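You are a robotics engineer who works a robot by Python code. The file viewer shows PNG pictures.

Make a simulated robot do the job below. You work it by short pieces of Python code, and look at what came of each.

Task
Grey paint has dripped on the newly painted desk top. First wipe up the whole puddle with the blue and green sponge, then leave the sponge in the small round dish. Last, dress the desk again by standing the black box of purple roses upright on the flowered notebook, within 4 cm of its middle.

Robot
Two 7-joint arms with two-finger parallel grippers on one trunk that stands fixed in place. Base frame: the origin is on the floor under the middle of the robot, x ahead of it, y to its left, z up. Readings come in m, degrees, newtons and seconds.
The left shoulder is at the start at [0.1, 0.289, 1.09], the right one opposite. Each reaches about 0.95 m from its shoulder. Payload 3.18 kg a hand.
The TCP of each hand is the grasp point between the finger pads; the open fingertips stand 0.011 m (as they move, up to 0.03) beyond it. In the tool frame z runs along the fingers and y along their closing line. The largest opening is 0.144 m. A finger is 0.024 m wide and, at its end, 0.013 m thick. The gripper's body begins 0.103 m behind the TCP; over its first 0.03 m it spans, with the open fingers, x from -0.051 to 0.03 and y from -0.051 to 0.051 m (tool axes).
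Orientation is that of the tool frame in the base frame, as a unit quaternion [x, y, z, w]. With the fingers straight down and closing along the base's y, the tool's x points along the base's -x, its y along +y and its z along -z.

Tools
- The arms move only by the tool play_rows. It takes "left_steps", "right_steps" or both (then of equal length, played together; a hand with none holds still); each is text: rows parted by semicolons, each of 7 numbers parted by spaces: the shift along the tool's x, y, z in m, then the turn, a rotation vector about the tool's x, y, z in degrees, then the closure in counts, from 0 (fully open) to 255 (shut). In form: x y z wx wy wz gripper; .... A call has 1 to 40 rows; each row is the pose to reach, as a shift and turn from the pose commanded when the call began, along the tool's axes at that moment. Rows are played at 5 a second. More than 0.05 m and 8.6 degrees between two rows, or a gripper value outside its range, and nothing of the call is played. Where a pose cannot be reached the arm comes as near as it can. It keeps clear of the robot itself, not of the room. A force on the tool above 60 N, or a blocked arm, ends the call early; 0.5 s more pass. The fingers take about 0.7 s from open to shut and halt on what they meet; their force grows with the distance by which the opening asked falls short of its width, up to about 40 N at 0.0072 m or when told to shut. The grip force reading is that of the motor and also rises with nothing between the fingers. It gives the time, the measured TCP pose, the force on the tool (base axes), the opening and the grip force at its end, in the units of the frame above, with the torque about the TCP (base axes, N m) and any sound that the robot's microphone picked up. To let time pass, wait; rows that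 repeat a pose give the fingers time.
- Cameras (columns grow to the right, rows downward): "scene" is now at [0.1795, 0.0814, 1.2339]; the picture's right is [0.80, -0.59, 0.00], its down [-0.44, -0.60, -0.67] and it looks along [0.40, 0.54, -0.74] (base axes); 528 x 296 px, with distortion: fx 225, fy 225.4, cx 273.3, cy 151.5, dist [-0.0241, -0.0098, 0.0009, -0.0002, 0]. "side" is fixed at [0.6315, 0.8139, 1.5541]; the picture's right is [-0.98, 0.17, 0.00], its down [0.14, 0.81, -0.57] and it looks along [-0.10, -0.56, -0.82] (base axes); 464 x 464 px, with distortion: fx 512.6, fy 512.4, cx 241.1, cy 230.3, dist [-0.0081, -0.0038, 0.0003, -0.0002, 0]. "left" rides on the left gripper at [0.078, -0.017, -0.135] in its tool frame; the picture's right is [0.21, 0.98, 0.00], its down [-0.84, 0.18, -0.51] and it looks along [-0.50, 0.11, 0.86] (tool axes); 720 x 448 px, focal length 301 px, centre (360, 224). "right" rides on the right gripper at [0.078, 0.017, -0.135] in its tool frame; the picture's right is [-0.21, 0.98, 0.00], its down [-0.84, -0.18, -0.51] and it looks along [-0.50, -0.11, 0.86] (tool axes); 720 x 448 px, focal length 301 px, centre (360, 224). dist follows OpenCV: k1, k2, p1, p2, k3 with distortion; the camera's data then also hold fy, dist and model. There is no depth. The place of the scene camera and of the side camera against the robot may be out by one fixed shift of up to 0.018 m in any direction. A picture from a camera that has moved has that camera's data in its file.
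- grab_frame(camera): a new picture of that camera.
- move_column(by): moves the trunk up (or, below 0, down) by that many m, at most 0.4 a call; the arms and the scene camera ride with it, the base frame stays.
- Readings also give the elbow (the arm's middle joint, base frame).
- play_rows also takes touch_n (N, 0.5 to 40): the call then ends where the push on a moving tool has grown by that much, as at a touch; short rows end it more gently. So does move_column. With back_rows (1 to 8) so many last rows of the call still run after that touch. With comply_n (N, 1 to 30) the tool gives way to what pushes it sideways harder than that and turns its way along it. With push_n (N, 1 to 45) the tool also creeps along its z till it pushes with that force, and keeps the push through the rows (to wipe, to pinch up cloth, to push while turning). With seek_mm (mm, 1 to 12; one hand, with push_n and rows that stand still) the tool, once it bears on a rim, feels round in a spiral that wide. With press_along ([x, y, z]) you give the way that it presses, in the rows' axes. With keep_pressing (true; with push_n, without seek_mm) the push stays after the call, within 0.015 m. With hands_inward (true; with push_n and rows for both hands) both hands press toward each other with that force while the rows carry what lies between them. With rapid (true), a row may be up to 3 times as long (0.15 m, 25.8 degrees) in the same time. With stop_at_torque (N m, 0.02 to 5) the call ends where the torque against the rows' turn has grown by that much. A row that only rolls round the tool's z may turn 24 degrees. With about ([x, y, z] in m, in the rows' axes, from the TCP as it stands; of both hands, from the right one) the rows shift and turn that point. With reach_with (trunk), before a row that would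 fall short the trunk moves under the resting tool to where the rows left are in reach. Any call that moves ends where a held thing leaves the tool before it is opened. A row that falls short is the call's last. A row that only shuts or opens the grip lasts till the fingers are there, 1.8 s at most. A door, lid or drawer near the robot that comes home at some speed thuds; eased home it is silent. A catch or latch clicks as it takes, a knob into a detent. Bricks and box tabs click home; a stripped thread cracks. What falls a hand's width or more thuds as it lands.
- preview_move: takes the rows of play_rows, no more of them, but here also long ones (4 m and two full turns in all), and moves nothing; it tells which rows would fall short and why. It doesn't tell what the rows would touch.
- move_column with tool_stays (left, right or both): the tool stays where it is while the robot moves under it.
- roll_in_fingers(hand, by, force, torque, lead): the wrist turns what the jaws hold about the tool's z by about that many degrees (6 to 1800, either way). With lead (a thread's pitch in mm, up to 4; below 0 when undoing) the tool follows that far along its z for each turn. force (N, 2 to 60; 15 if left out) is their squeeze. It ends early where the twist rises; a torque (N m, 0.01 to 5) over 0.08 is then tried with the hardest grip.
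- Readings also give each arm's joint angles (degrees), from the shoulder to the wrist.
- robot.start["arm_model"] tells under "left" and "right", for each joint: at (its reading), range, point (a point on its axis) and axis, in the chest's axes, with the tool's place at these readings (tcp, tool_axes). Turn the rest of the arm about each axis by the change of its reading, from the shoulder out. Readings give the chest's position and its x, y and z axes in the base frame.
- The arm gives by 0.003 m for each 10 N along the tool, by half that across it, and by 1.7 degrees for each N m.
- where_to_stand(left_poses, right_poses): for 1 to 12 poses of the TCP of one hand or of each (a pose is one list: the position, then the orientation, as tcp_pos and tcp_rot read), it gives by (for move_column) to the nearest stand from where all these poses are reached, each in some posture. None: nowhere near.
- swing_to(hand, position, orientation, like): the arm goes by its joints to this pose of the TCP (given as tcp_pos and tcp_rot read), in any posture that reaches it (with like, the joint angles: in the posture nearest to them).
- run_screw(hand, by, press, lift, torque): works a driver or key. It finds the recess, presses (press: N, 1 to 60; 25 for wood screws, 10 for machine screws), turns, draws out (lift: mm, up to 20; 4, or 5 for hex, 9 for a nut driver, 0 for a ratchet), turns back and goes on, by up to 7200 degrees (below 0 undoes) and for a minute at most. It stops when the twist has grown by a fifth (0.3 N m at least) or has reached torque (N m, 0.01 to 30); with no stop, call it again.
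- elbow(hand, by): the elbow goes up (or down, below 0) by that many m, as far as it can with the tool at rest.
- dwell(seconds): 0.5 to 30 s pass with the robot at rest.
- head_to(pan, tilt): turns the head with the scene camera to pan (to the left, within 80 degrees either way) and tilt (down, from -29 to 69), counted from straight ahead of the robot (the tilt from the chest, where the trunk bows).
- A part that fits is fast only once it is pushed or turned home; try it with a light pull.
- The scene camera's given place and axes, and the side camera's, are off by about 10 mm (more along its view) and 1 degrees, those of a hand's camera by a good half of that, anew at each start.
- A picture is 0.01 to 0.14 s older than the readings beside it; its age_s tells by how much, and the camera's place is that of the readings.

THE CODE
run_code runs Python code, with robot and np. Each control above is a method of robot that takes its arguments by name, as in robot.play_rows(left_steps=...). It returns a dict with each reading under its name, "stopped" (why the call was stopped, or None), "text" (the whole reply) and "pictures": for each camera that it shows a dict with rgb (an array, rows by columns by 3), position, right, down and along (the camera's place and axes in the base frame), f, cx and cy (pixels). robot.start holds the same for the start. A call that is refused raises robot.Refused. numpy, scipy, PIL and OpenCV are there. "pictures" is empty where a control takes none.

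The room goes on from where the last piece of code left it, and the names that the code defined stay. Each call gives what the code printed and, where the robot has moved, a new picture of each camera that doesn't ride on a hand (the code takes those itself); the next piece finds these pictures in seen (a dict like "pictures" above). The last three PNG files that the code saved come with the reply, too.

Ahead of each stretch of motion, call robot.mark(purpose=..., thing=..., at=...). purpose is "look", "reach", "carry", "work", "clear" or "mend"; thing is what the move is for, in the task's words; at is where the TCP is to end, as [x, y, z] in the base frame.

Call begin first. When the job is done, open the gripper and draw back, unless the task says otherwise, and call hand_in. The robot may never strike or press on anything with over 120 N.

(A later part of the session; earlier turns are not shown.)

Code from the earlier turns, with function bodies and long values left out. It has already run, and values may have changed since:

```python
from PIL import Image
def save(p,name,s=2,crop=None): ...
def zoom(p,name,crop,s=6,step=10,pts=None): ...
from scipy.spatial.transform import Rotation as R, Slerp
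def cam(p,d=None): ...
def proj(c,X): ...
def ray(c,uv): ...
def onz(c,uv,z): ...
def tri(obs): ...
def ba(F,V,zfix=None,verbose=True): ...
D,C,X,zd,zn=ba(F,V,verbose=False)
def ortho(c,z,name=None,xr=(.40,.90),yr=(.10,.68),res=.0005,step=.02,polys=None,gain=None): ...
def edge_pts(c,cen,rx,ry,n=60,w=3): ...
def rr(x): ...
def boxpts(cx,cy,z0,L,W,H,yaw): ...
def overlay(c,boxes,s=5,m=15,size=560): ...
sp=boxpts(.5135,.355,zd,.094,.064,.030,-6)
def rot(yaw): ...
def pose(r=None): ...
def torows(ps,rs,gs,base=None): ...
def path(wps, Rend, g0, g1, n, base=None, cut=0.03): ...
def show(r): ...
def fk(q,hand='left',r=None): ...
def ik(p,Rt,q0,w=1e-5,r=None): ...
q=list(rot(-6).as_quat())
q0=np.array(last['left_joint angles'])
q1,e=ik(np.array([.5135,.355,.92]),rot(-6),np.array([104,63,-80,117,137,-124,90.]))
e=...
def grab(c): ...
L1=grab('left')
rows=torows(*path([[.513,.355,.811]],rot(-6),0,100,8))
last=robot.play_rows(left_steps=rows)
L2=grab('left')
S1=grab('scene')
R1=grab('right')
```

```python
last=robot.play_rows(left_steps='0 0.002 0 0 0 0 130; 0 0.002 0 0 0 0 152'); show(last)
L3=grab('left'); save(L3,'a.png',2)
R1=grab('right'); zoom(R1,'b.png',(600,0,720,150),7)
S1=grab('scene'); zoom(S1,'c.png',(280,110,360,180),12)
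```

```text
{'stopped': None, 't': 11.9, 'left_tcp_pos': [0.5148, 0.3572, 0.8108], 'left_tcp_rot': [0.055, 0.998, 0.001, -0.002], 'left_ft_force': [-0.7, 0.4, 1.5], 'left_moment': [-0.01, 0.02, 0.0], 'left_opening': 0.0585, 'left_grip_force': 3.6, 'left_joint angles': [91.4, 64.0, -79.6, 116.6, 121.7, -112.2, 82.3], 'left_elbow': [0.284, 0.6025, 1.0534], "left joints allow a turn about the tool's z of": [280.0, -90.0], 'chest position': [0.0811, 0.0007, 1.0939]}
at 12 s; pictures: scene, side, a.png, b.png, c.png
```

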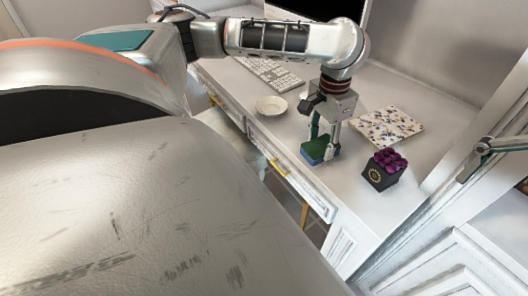

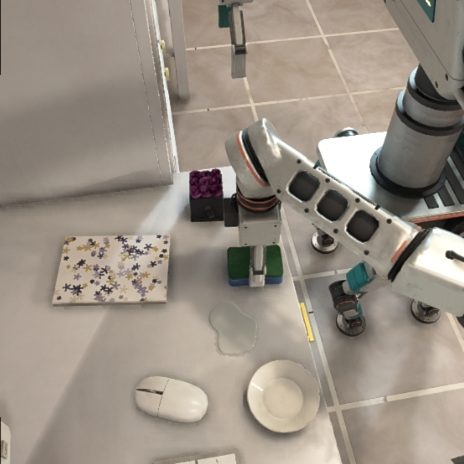

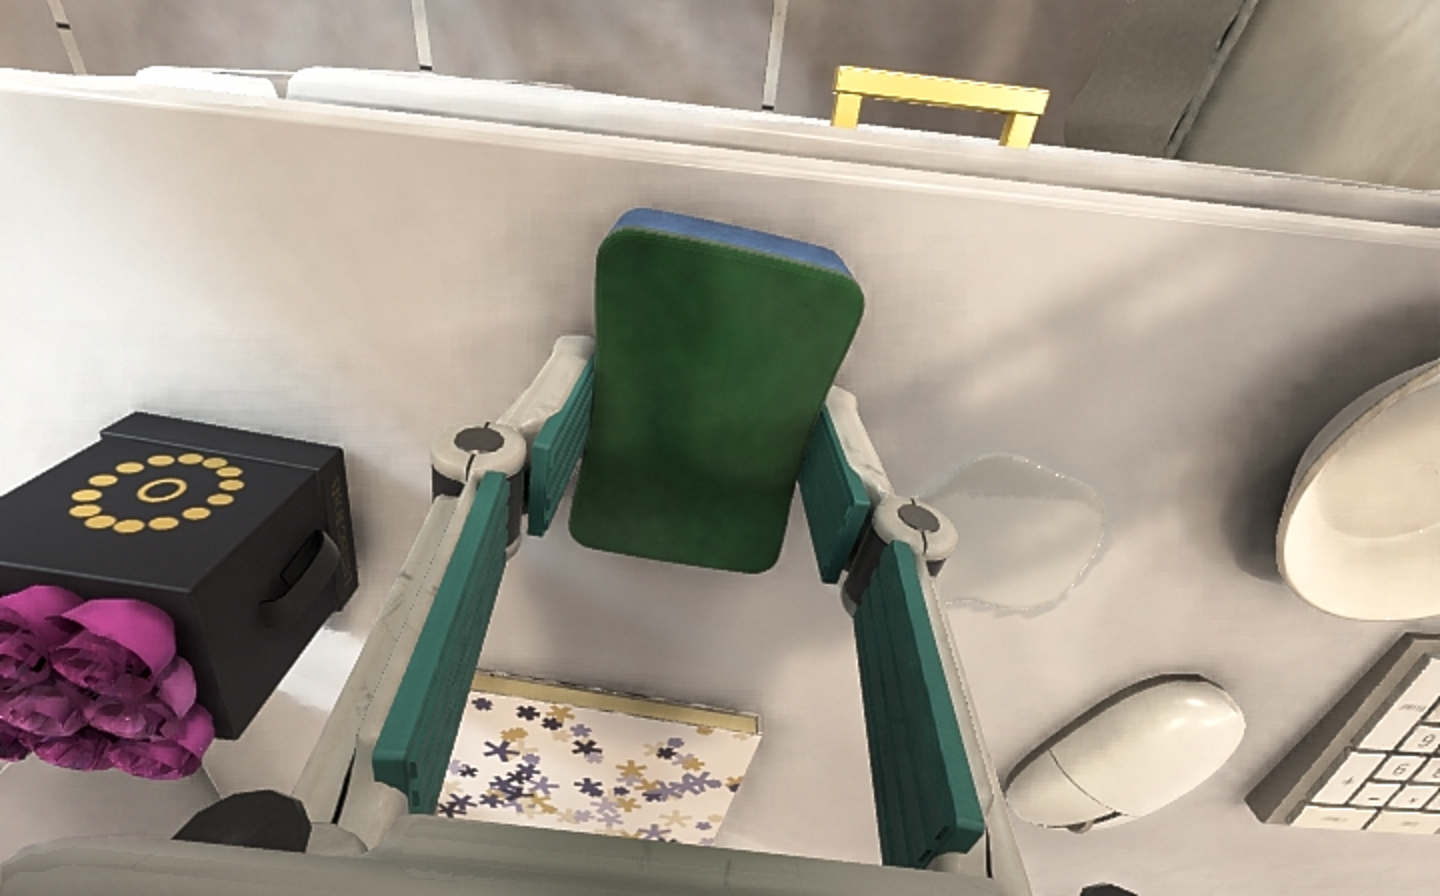

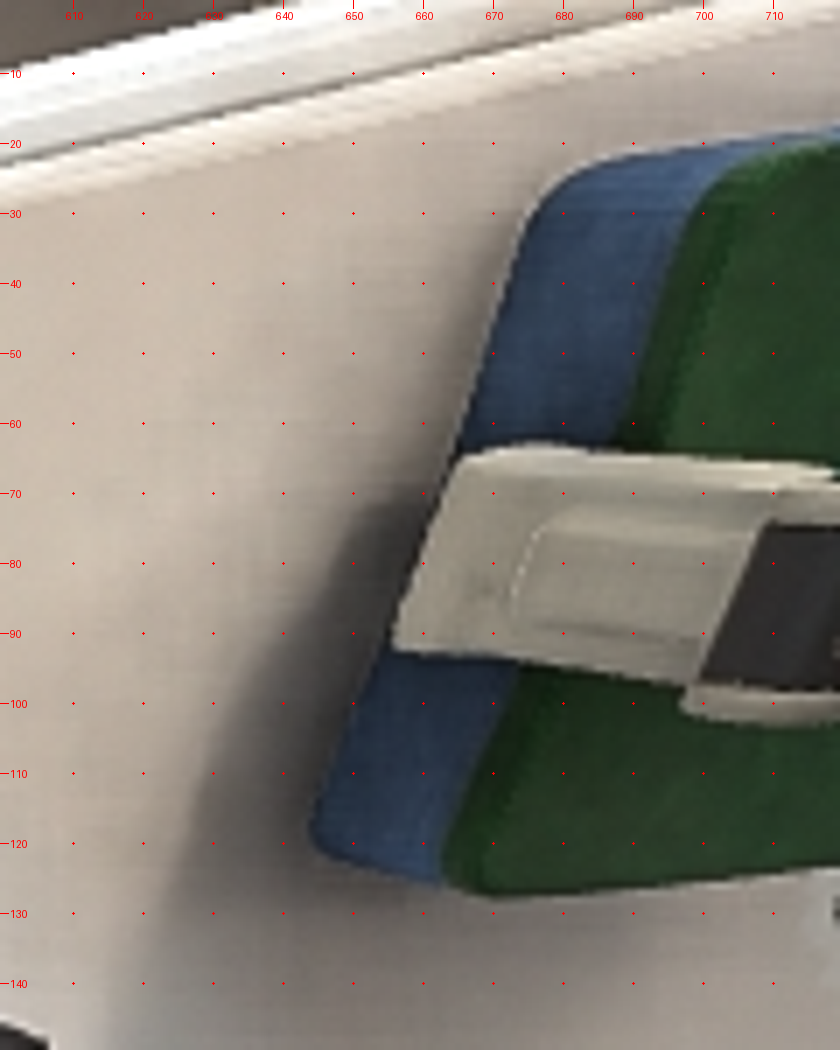

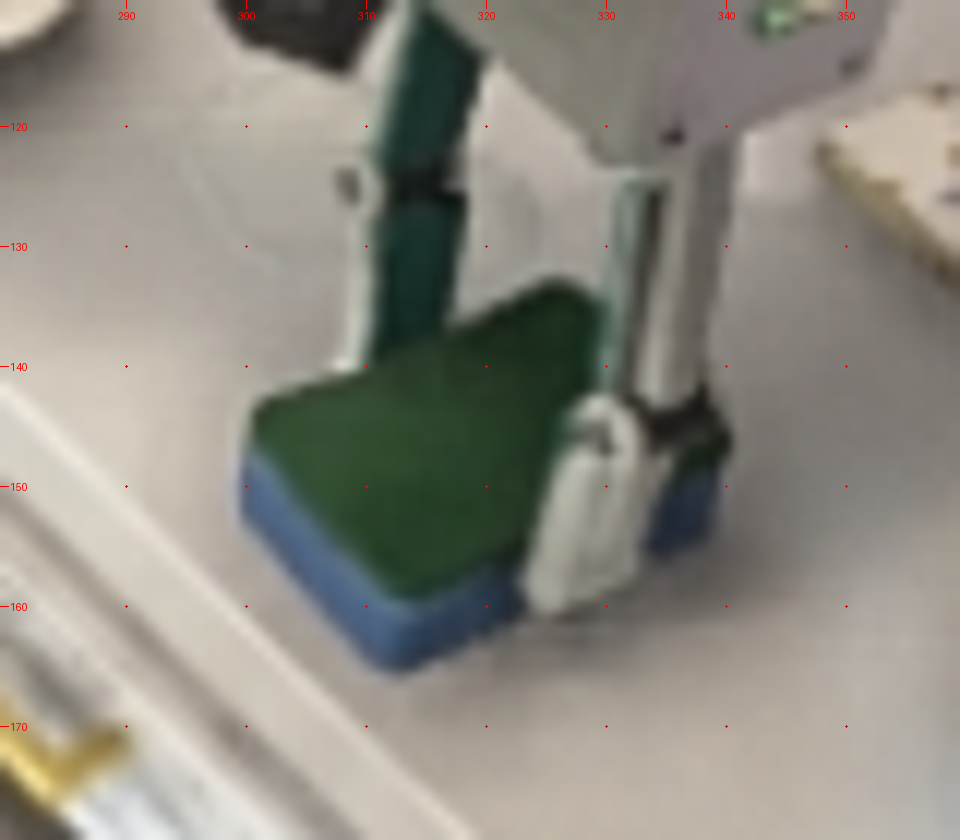

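```python
last=robot.play_rows(left_steps='0 0 0 0 0 0 176'); show(last)
L3=grab('left'); save(L3,'a.png',2)
ortho(L1,zd,'b.png',xr=(.44,.70),yr=(.32,.66),res=.0003,step=.02)
ortho(L3,zd+.03,'c.png',xr=(.44,.60),yr=(.28,.44),res=.0002,step=.01)
```

```text
{'stopped': None, 't': 12.6, 'left_tcp_pos': [0.5138, 0.3573, 0.8119], 'left_tcp_rot': [0.057, 0.998, 0.001, -0.002], 'left_ft_force': [-0.2, -0.3, 3.8], 'left_mean force': [-0.28, -0.26, 2.2], 'left_moment': [-0.01, 0.01, 0.01], 'left_opening': 0.0444, 'left_grip_force': 7.7, 'left_joint angles': [91.5, 64.0, -79.6, 116.6, 121.8, -112.3, 82.4], 'left_elbow': [0.284, 0.6025, 1.0534], "left joints allow a turn about the tool's z of": [280.0, -90.0], 'chest position': [0.0804, -0.0009, 1.094]}
at 13 s; pictures: scene, side, a.png, b.png, c.png
```

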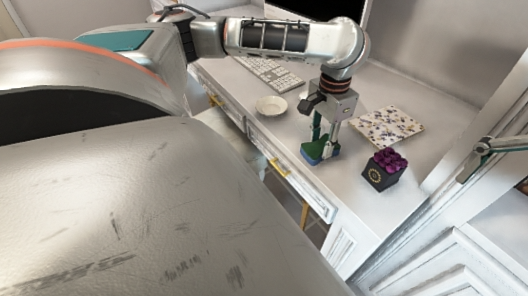

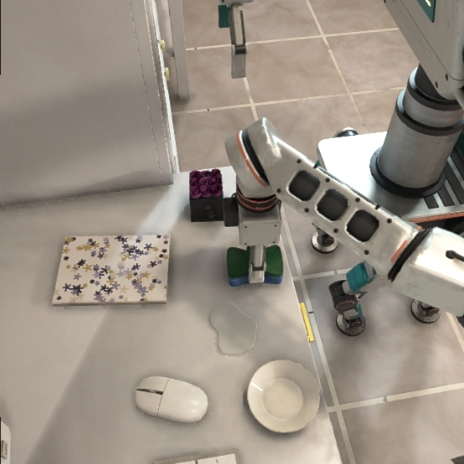

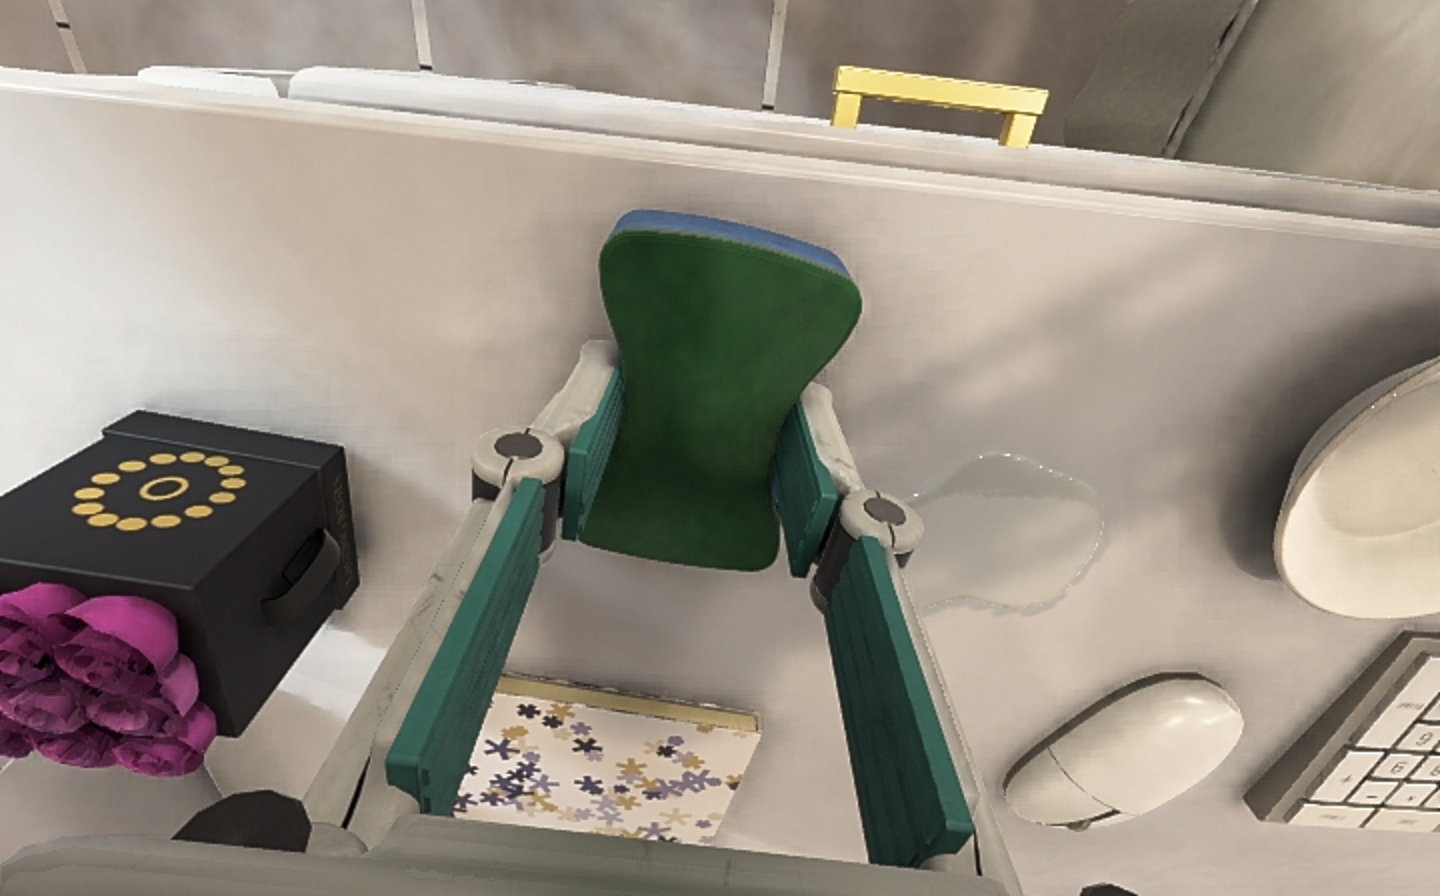

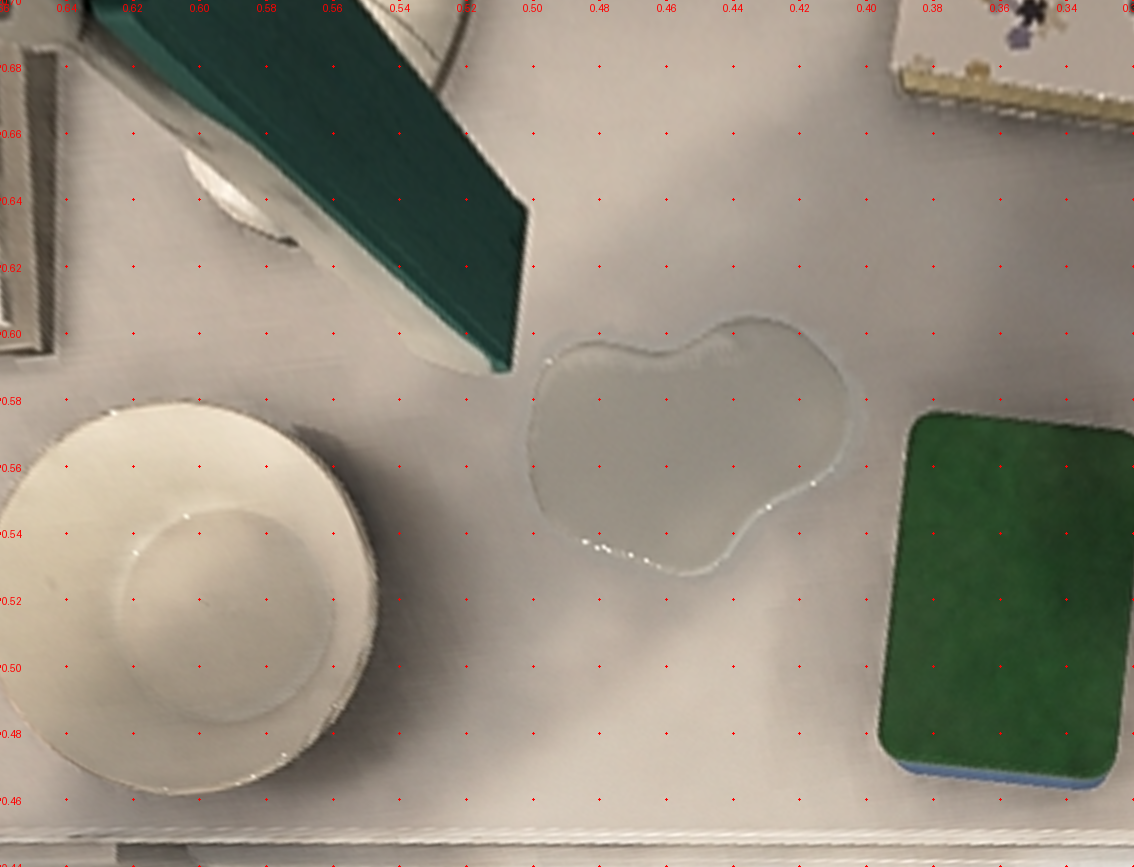

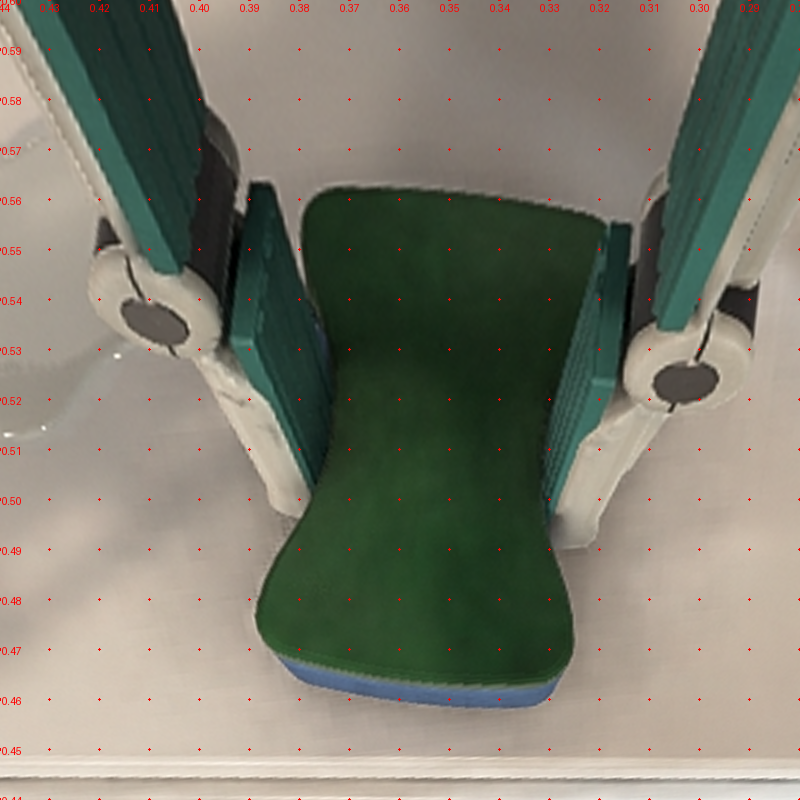

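```python
G=176
cmd=(np.array([.5135,.3565,.811]),rot(-6.2))
robot.mark(purpose='carry',thing='blue and green sponge',at=[.568,.368,.811])
pp=path([[.5135,.3565,.828],[.568,.368,.828],[.568,.368,.811]],rot(4),G,G,8,base=cmd,cut=.015)
last=robot.play_rows(left_steps=torows(*pp,base=cmd)); show(last)
cmd=(np.array([.568,.368,.811]),rot(4))
L4=grab('left'); save(L4,'a.png',2)
if last['stopped'] is None and last['left_opening']>.04:
    robot.mark(purpose='work',thing='puddle of grey paint',at=[.566,.494,.809])
    pp=path([[.566,.494,.811]],rot(4),G,G,24,base=cmd)
    last=robot.play_rows(left_steps=torows(*pp,base=cmd),push_n=5); print(last['text'])
    L5=grab('left'); save(L5,'b.png',2)
```

```text
{'stopped': None, 't': 14.6, 'left_tcp_pos': [0.568, 0.3679, 0.8135], 'left_tcp_rot': [-0.036, 0.999, -0.001, -0.001], 'left_ft_force': [-0.3, 0.0, 1.6], 'left_moment': [0.03, 0.02, -0.02], 'left_opening': 0.044, 'left_grip_force': 6.9, 'left_joint angles': [92.9, 59.1, -80.0, 105.1, 121.8, -112.5, 86.2], 'left_elbow': [0.3123, 0.584, 1.0545], "left joints allow a turn about the tool's z of": [280.0, -90.0], 'chest position': [0.0803, -0.0009, 1.0941]}
t: 20.4
left_tcp_pos: [0.5662, 0.4928, 0.8093]
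left_tcp_rot: [-0.035, 0.999, -0.003, -0.001]
left_ft_force: [0.3, -2.3, 4.7]
left_moment: [-0.11, 0.01, 0.02]
left_opening: 0.044
left_grip_force: 7.6
left_joint angles: [89.1, 69.6, -76.0, 97.3, 121.0, -110.4, 66.8]
left_elbow: [0.2534, 0.6176, 1.0585]
right_tcp_pos: [0.4942, 0.0036, 0.9864]
right_tcp_rot: [0.003, 1.0, 0.0, 0.0]
right_ft_force: [0.0, -0.1, 0.3]
right_moment: [0.01, -0.02, 0.0]
right_opening: 0.1436
right_grip_force: 0.0
right_joint angles: [122.4, 11.4, -87.8, 96.6, -109.1, 114.6, -131.5]
right_elbow: [0.4455, -0.3316, 1.205]
left joints allow a turn about the tool's z of: [260.0, -110.0]
trunk travel left (down, up): [-0.174, 0.196]
chest position: [0.0803, -0.0013, 1.094]
chest axes: [[0.9709, 0.0001, -0.2394], [0.0, 1.0, 0.0005], [0.2394, -0.0005, 0.9709]]
head pan, tilt: [53.6, 47.8]
at 21 s; pictures: scene, side, a.png, b.png
```

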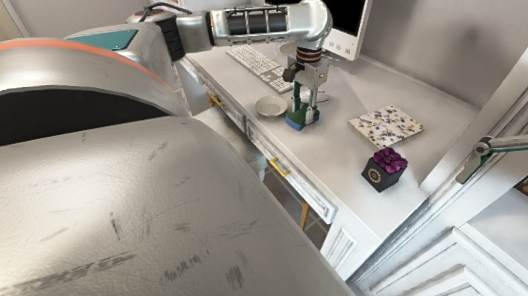

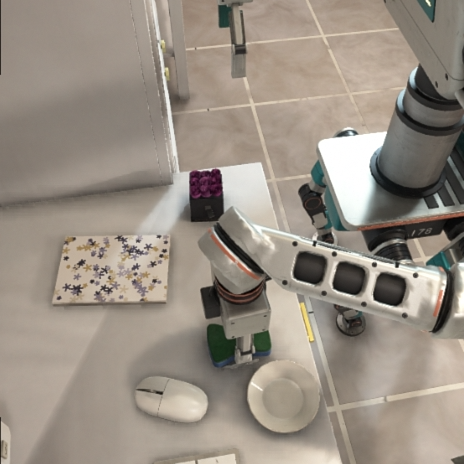

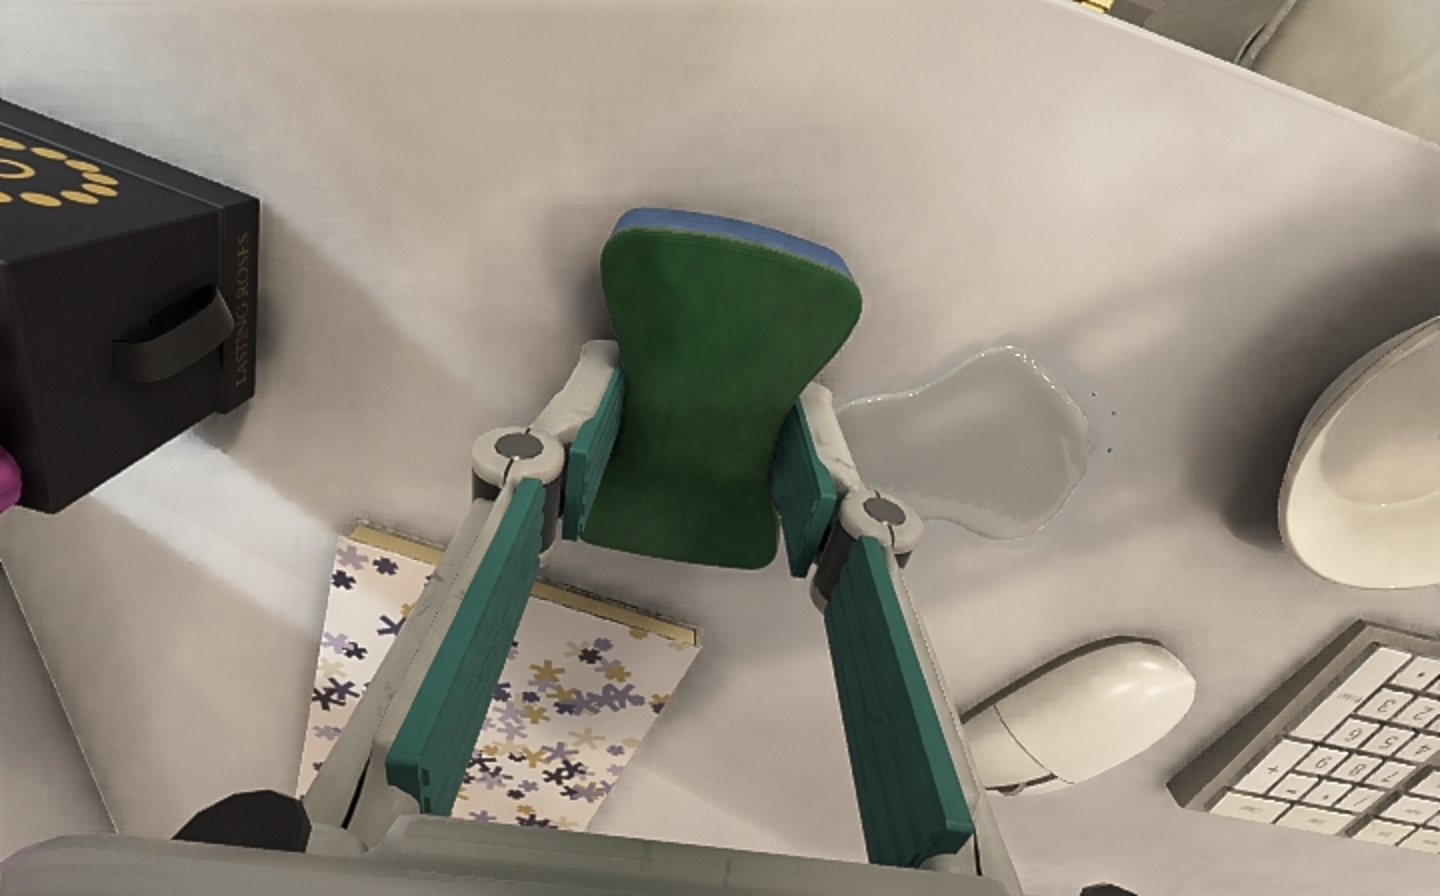

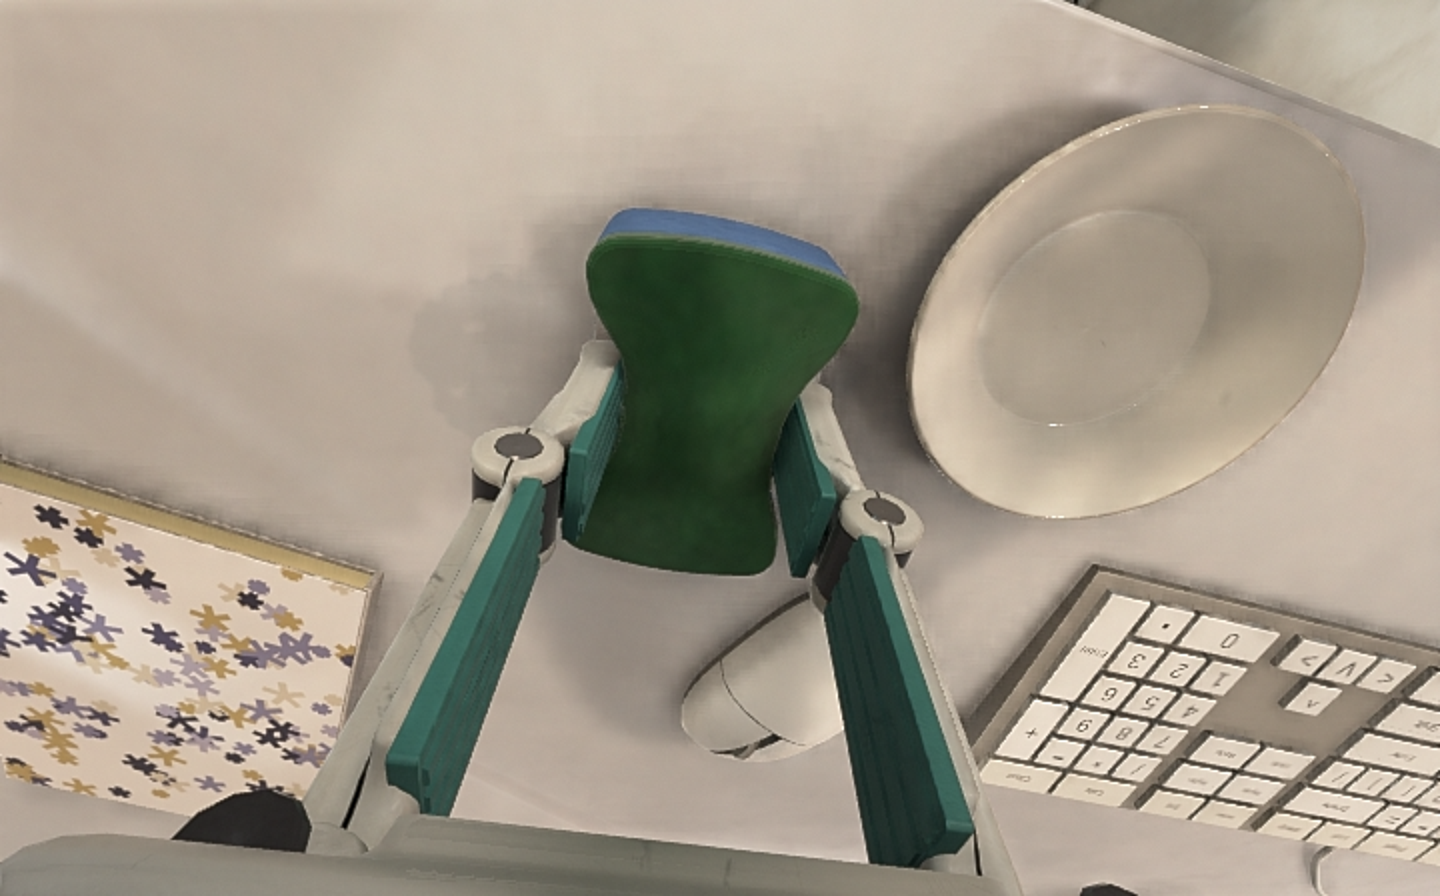

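```python
A=dict(xr=(.48,.66),yr=(.34,.58),res=.00025,step=.02)
ortho(L4,zd,'a.png',gain=2,**A); ortho(L5,zd,'b.png',gain=4,**A)
SI=grab('side'); zoom(SI,'c.png',(190,280,300,390),9)
```

```text
at 21 s; pictures: a.png, b.png, c.png
```

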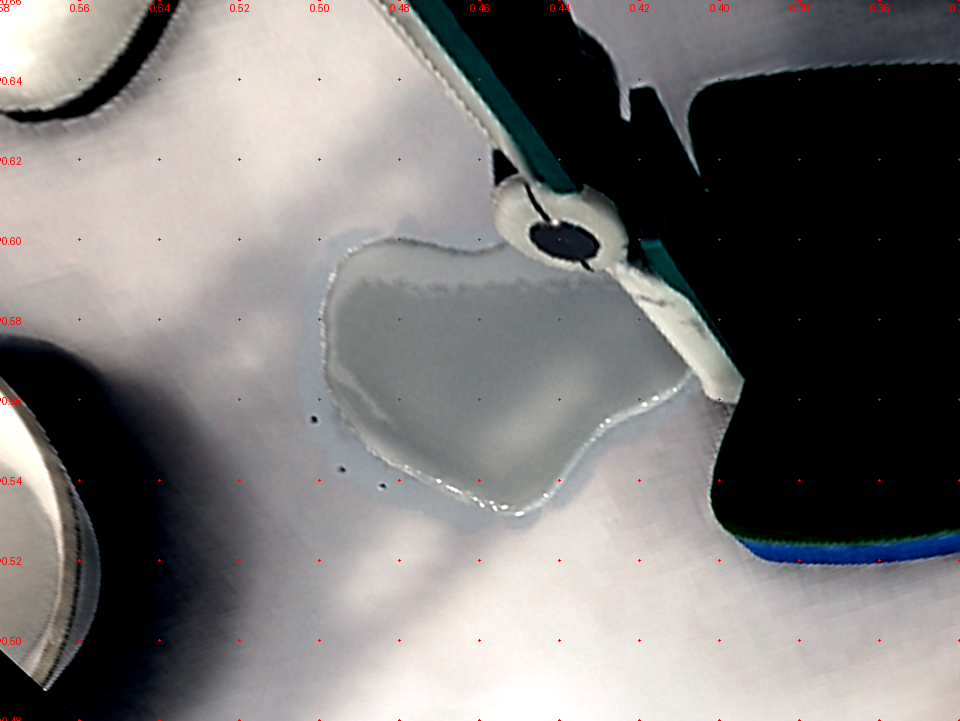

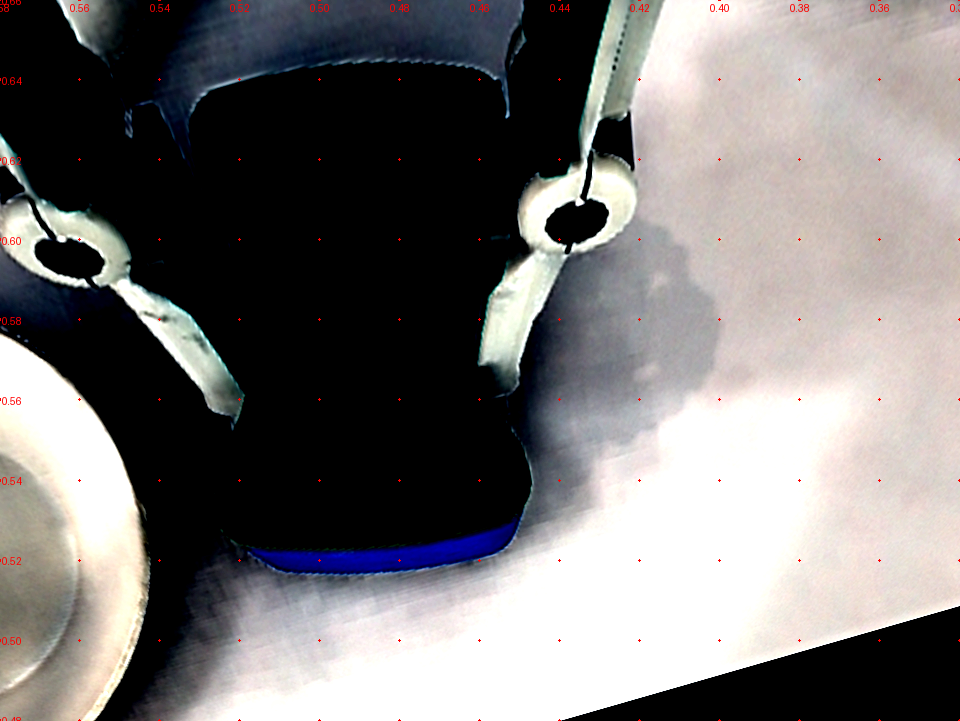

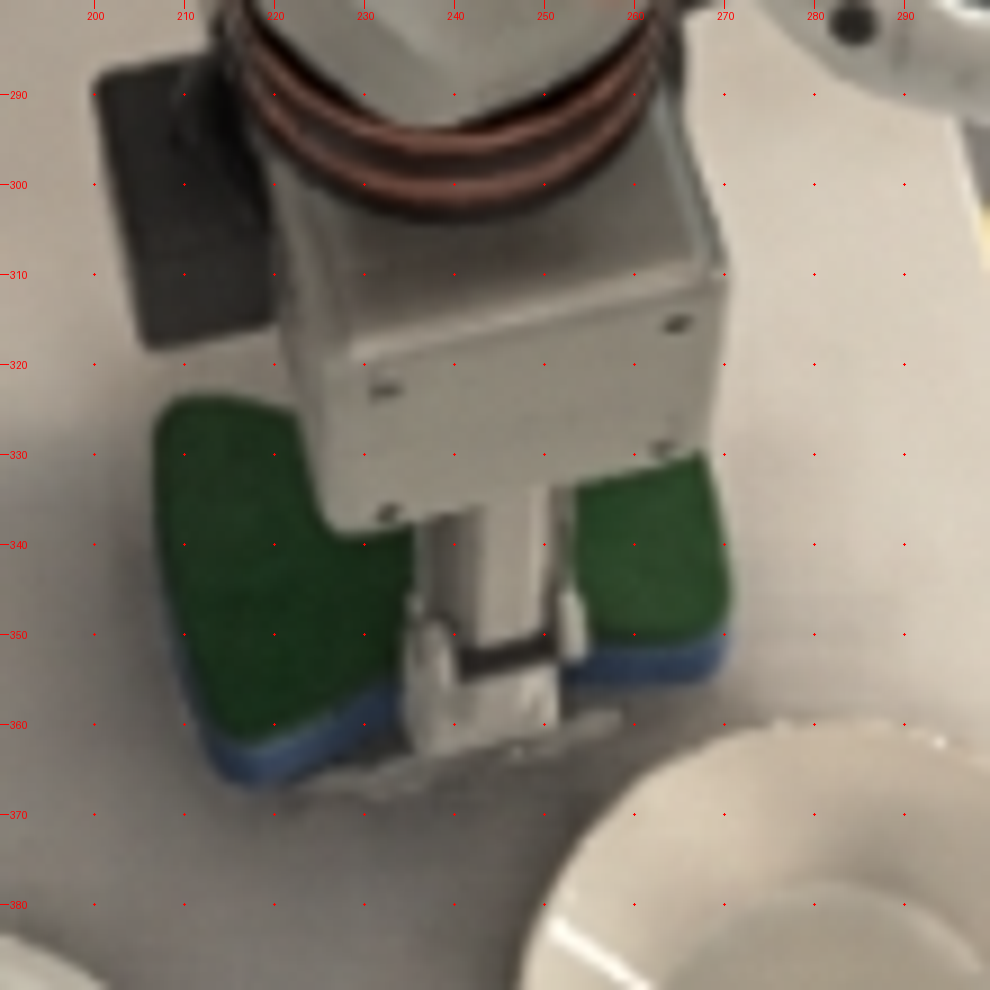

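```python
for uv in((222,366),(232,368),(247,363),(258,359)): print(onz(SI,uv,zd))
cmd=(np.array([.566,.494,.808]),rot(4))
robot.mark(purpose='work',thing='puddle of grey paint',at=[.568,.385,.809])
pp=path([[.568,.385,.808]],rot(4),G,G,20,base=cmd)
last=robot.play_rows(left_steps=torows(*pp,base=cmd),push_n=6); show(last)
cmd=(np.array([.568,.385,.808]),rot(4))
L6=grab('left'); save(L6,'a.png',2); ortho(L6,zd,'b.png',gain=2,**A)
SI=grab('side'); zoom(SI,'c.png',(190,280,300,390),9)
```

```text
[0.5974 0.5182 0.7708]
[0.5823 0.5242 0.7708]
[0.5575 0.5202 0.7708]
[0.5389 0.5168 0.7708]
{'stopped': None, 't': 25.4, 'left_tcp_pos': [0.5682, 0.3869, 0.8078], 'left_tcp_rot': [-0.036, 0.999, 0.004, 0.002], 'left_ft_force': [0.5, 3.6, 6.1], 'left_moment': [0.14, 0.04, -0.01], 'left_opening': 0.0443, 'left_grip_force': 7.8, 'left_joint angles': [91.4, 60.8, -78.9, 104.4, 120.5, -112.2, 83.7], 'left_elbow': [0.3024, 0.5904, 1.0518], "left joints allow a turn about the tool's z of": [280.0, -90.0], 'chest position': [0.0803, -0.0008, 1.094]}
at 25 s; pictures: scene, side, a.png, b.png, c.png
```

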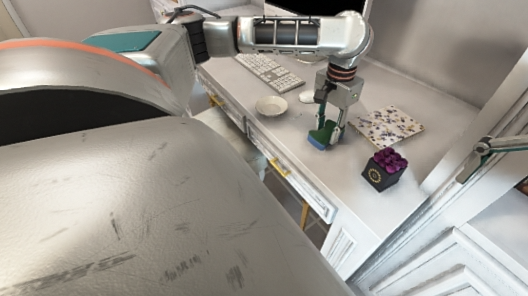

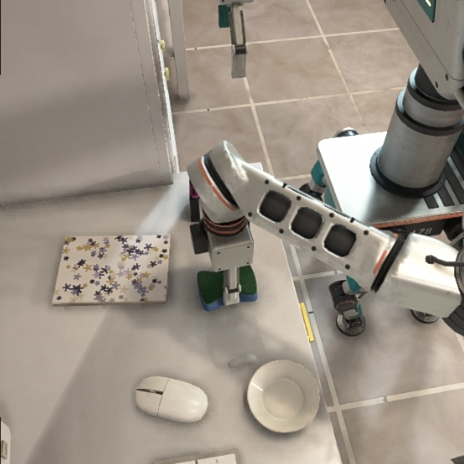

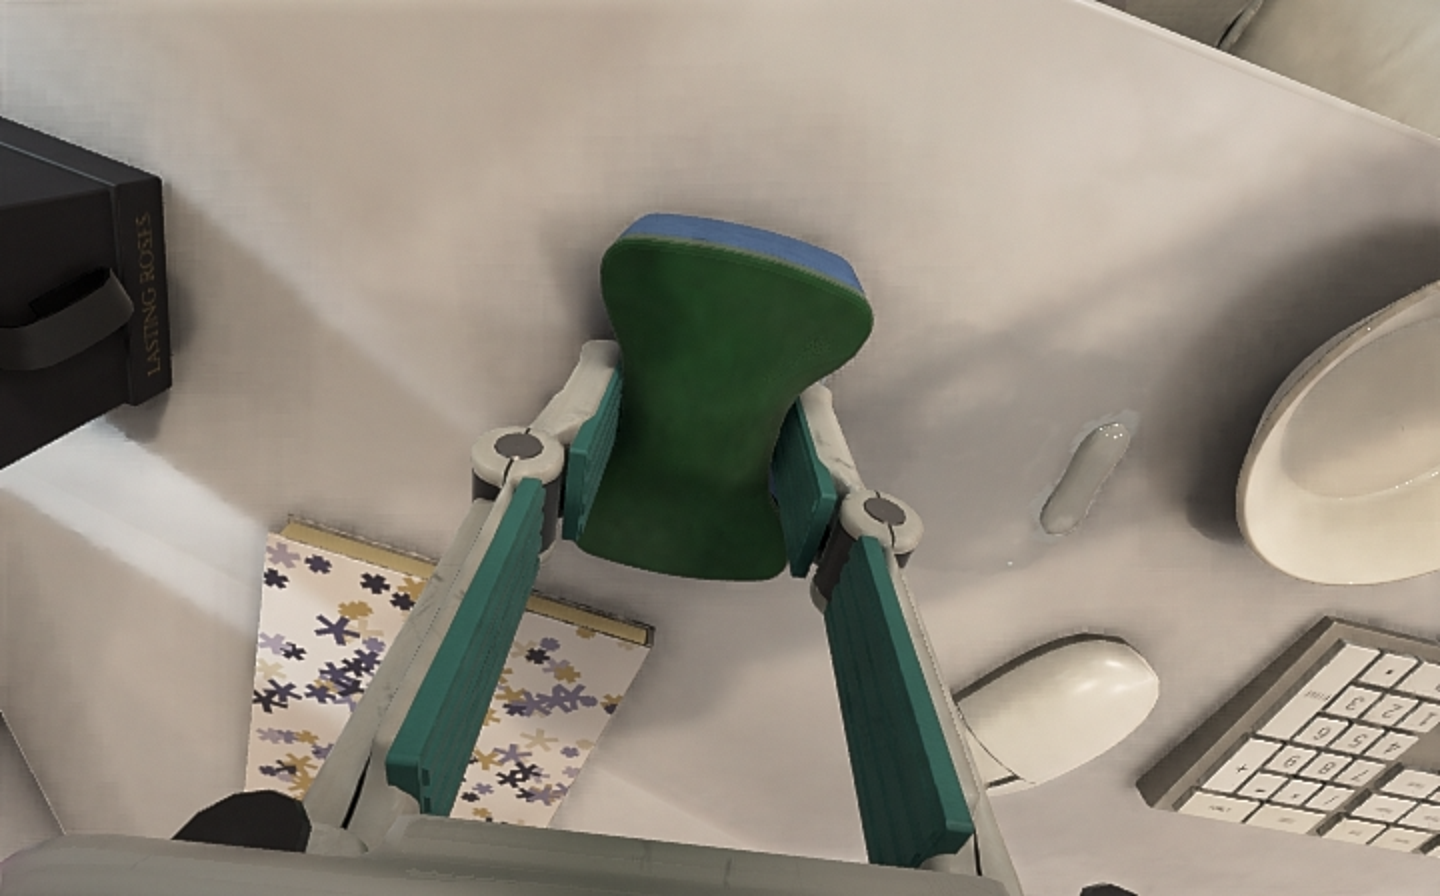

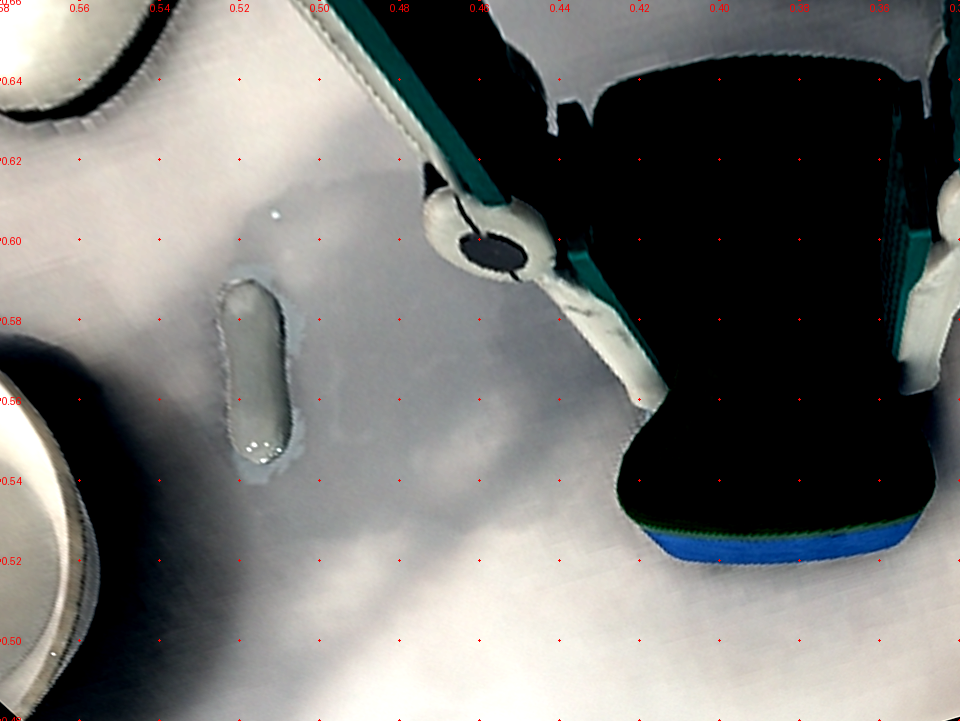

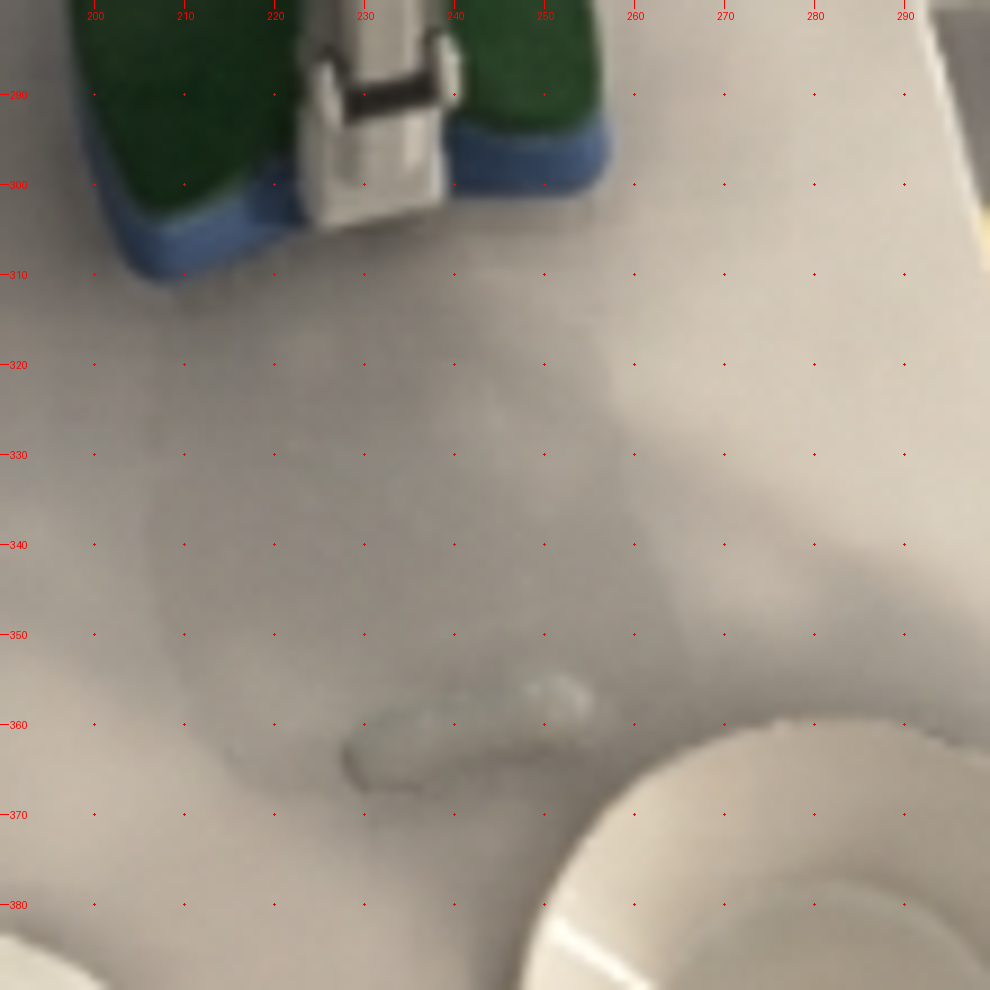

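```python
t=np.linspace(0,2*np.pi,60); dish=np.array([.5151,.5852]); circ=np.c_[dish[0]+.0541*np.cos(t),dish[1]+.0541*np.sin(t)]
def foot(x,y,yaw):
    h=[(0,.024),(.012,.024),(.03,.030),(.038,.031),(.044,.028),(.047,.022),(.049,0)]
    h=h+[(a,-b) for a,b in h[::-1]]; h=np.array(h+[(-a,b) for a,b in h[::-1]])
    f=np.array([(-.012,.022),(-.012,.037),(.012,.037),(.012,.022)])
    M=R.from_euler('z',yaw,degrees=True).as_matrix()[:2,:2]
    return [h@M.T+[x,y],f@M.T+[x,y]]
for c in((.583,.509,15),(.581,.510,20),(.583,.513,22),(.582,.514,28)):
    print(c,[round(np.linalg.norm(p-dish,axis=1).min()-.0541,4) for p in foot(*c)])
B=dict(xr=(.44,.70),yr=(.42,.66),res=.00025,step=.02)
ortho(L5,.7927,'a.png',polys=[circ],**B)
ortho(L6,zd,'b.png',polys=[circ]+foot(.583,.513,22),**B)
ortho(L1,.7927,'c.png',polys=[circ],**B)
```

```text
(0.583, 0.509, 15) [np.float64(0.0066), np.float64(0.0098)]
(0.581, 0.51, 20) [np.float64(0.0081), np.float64(0.0071)]
(0.583, 0.513, 22) [np.float64(0.0073), np.float64(0.0062)]
(0.582, 0.514, 28) [np.float64(0.0103), np.float64(0.0048)]
at 25 s; pictures: a.png, b.png, c.png
```

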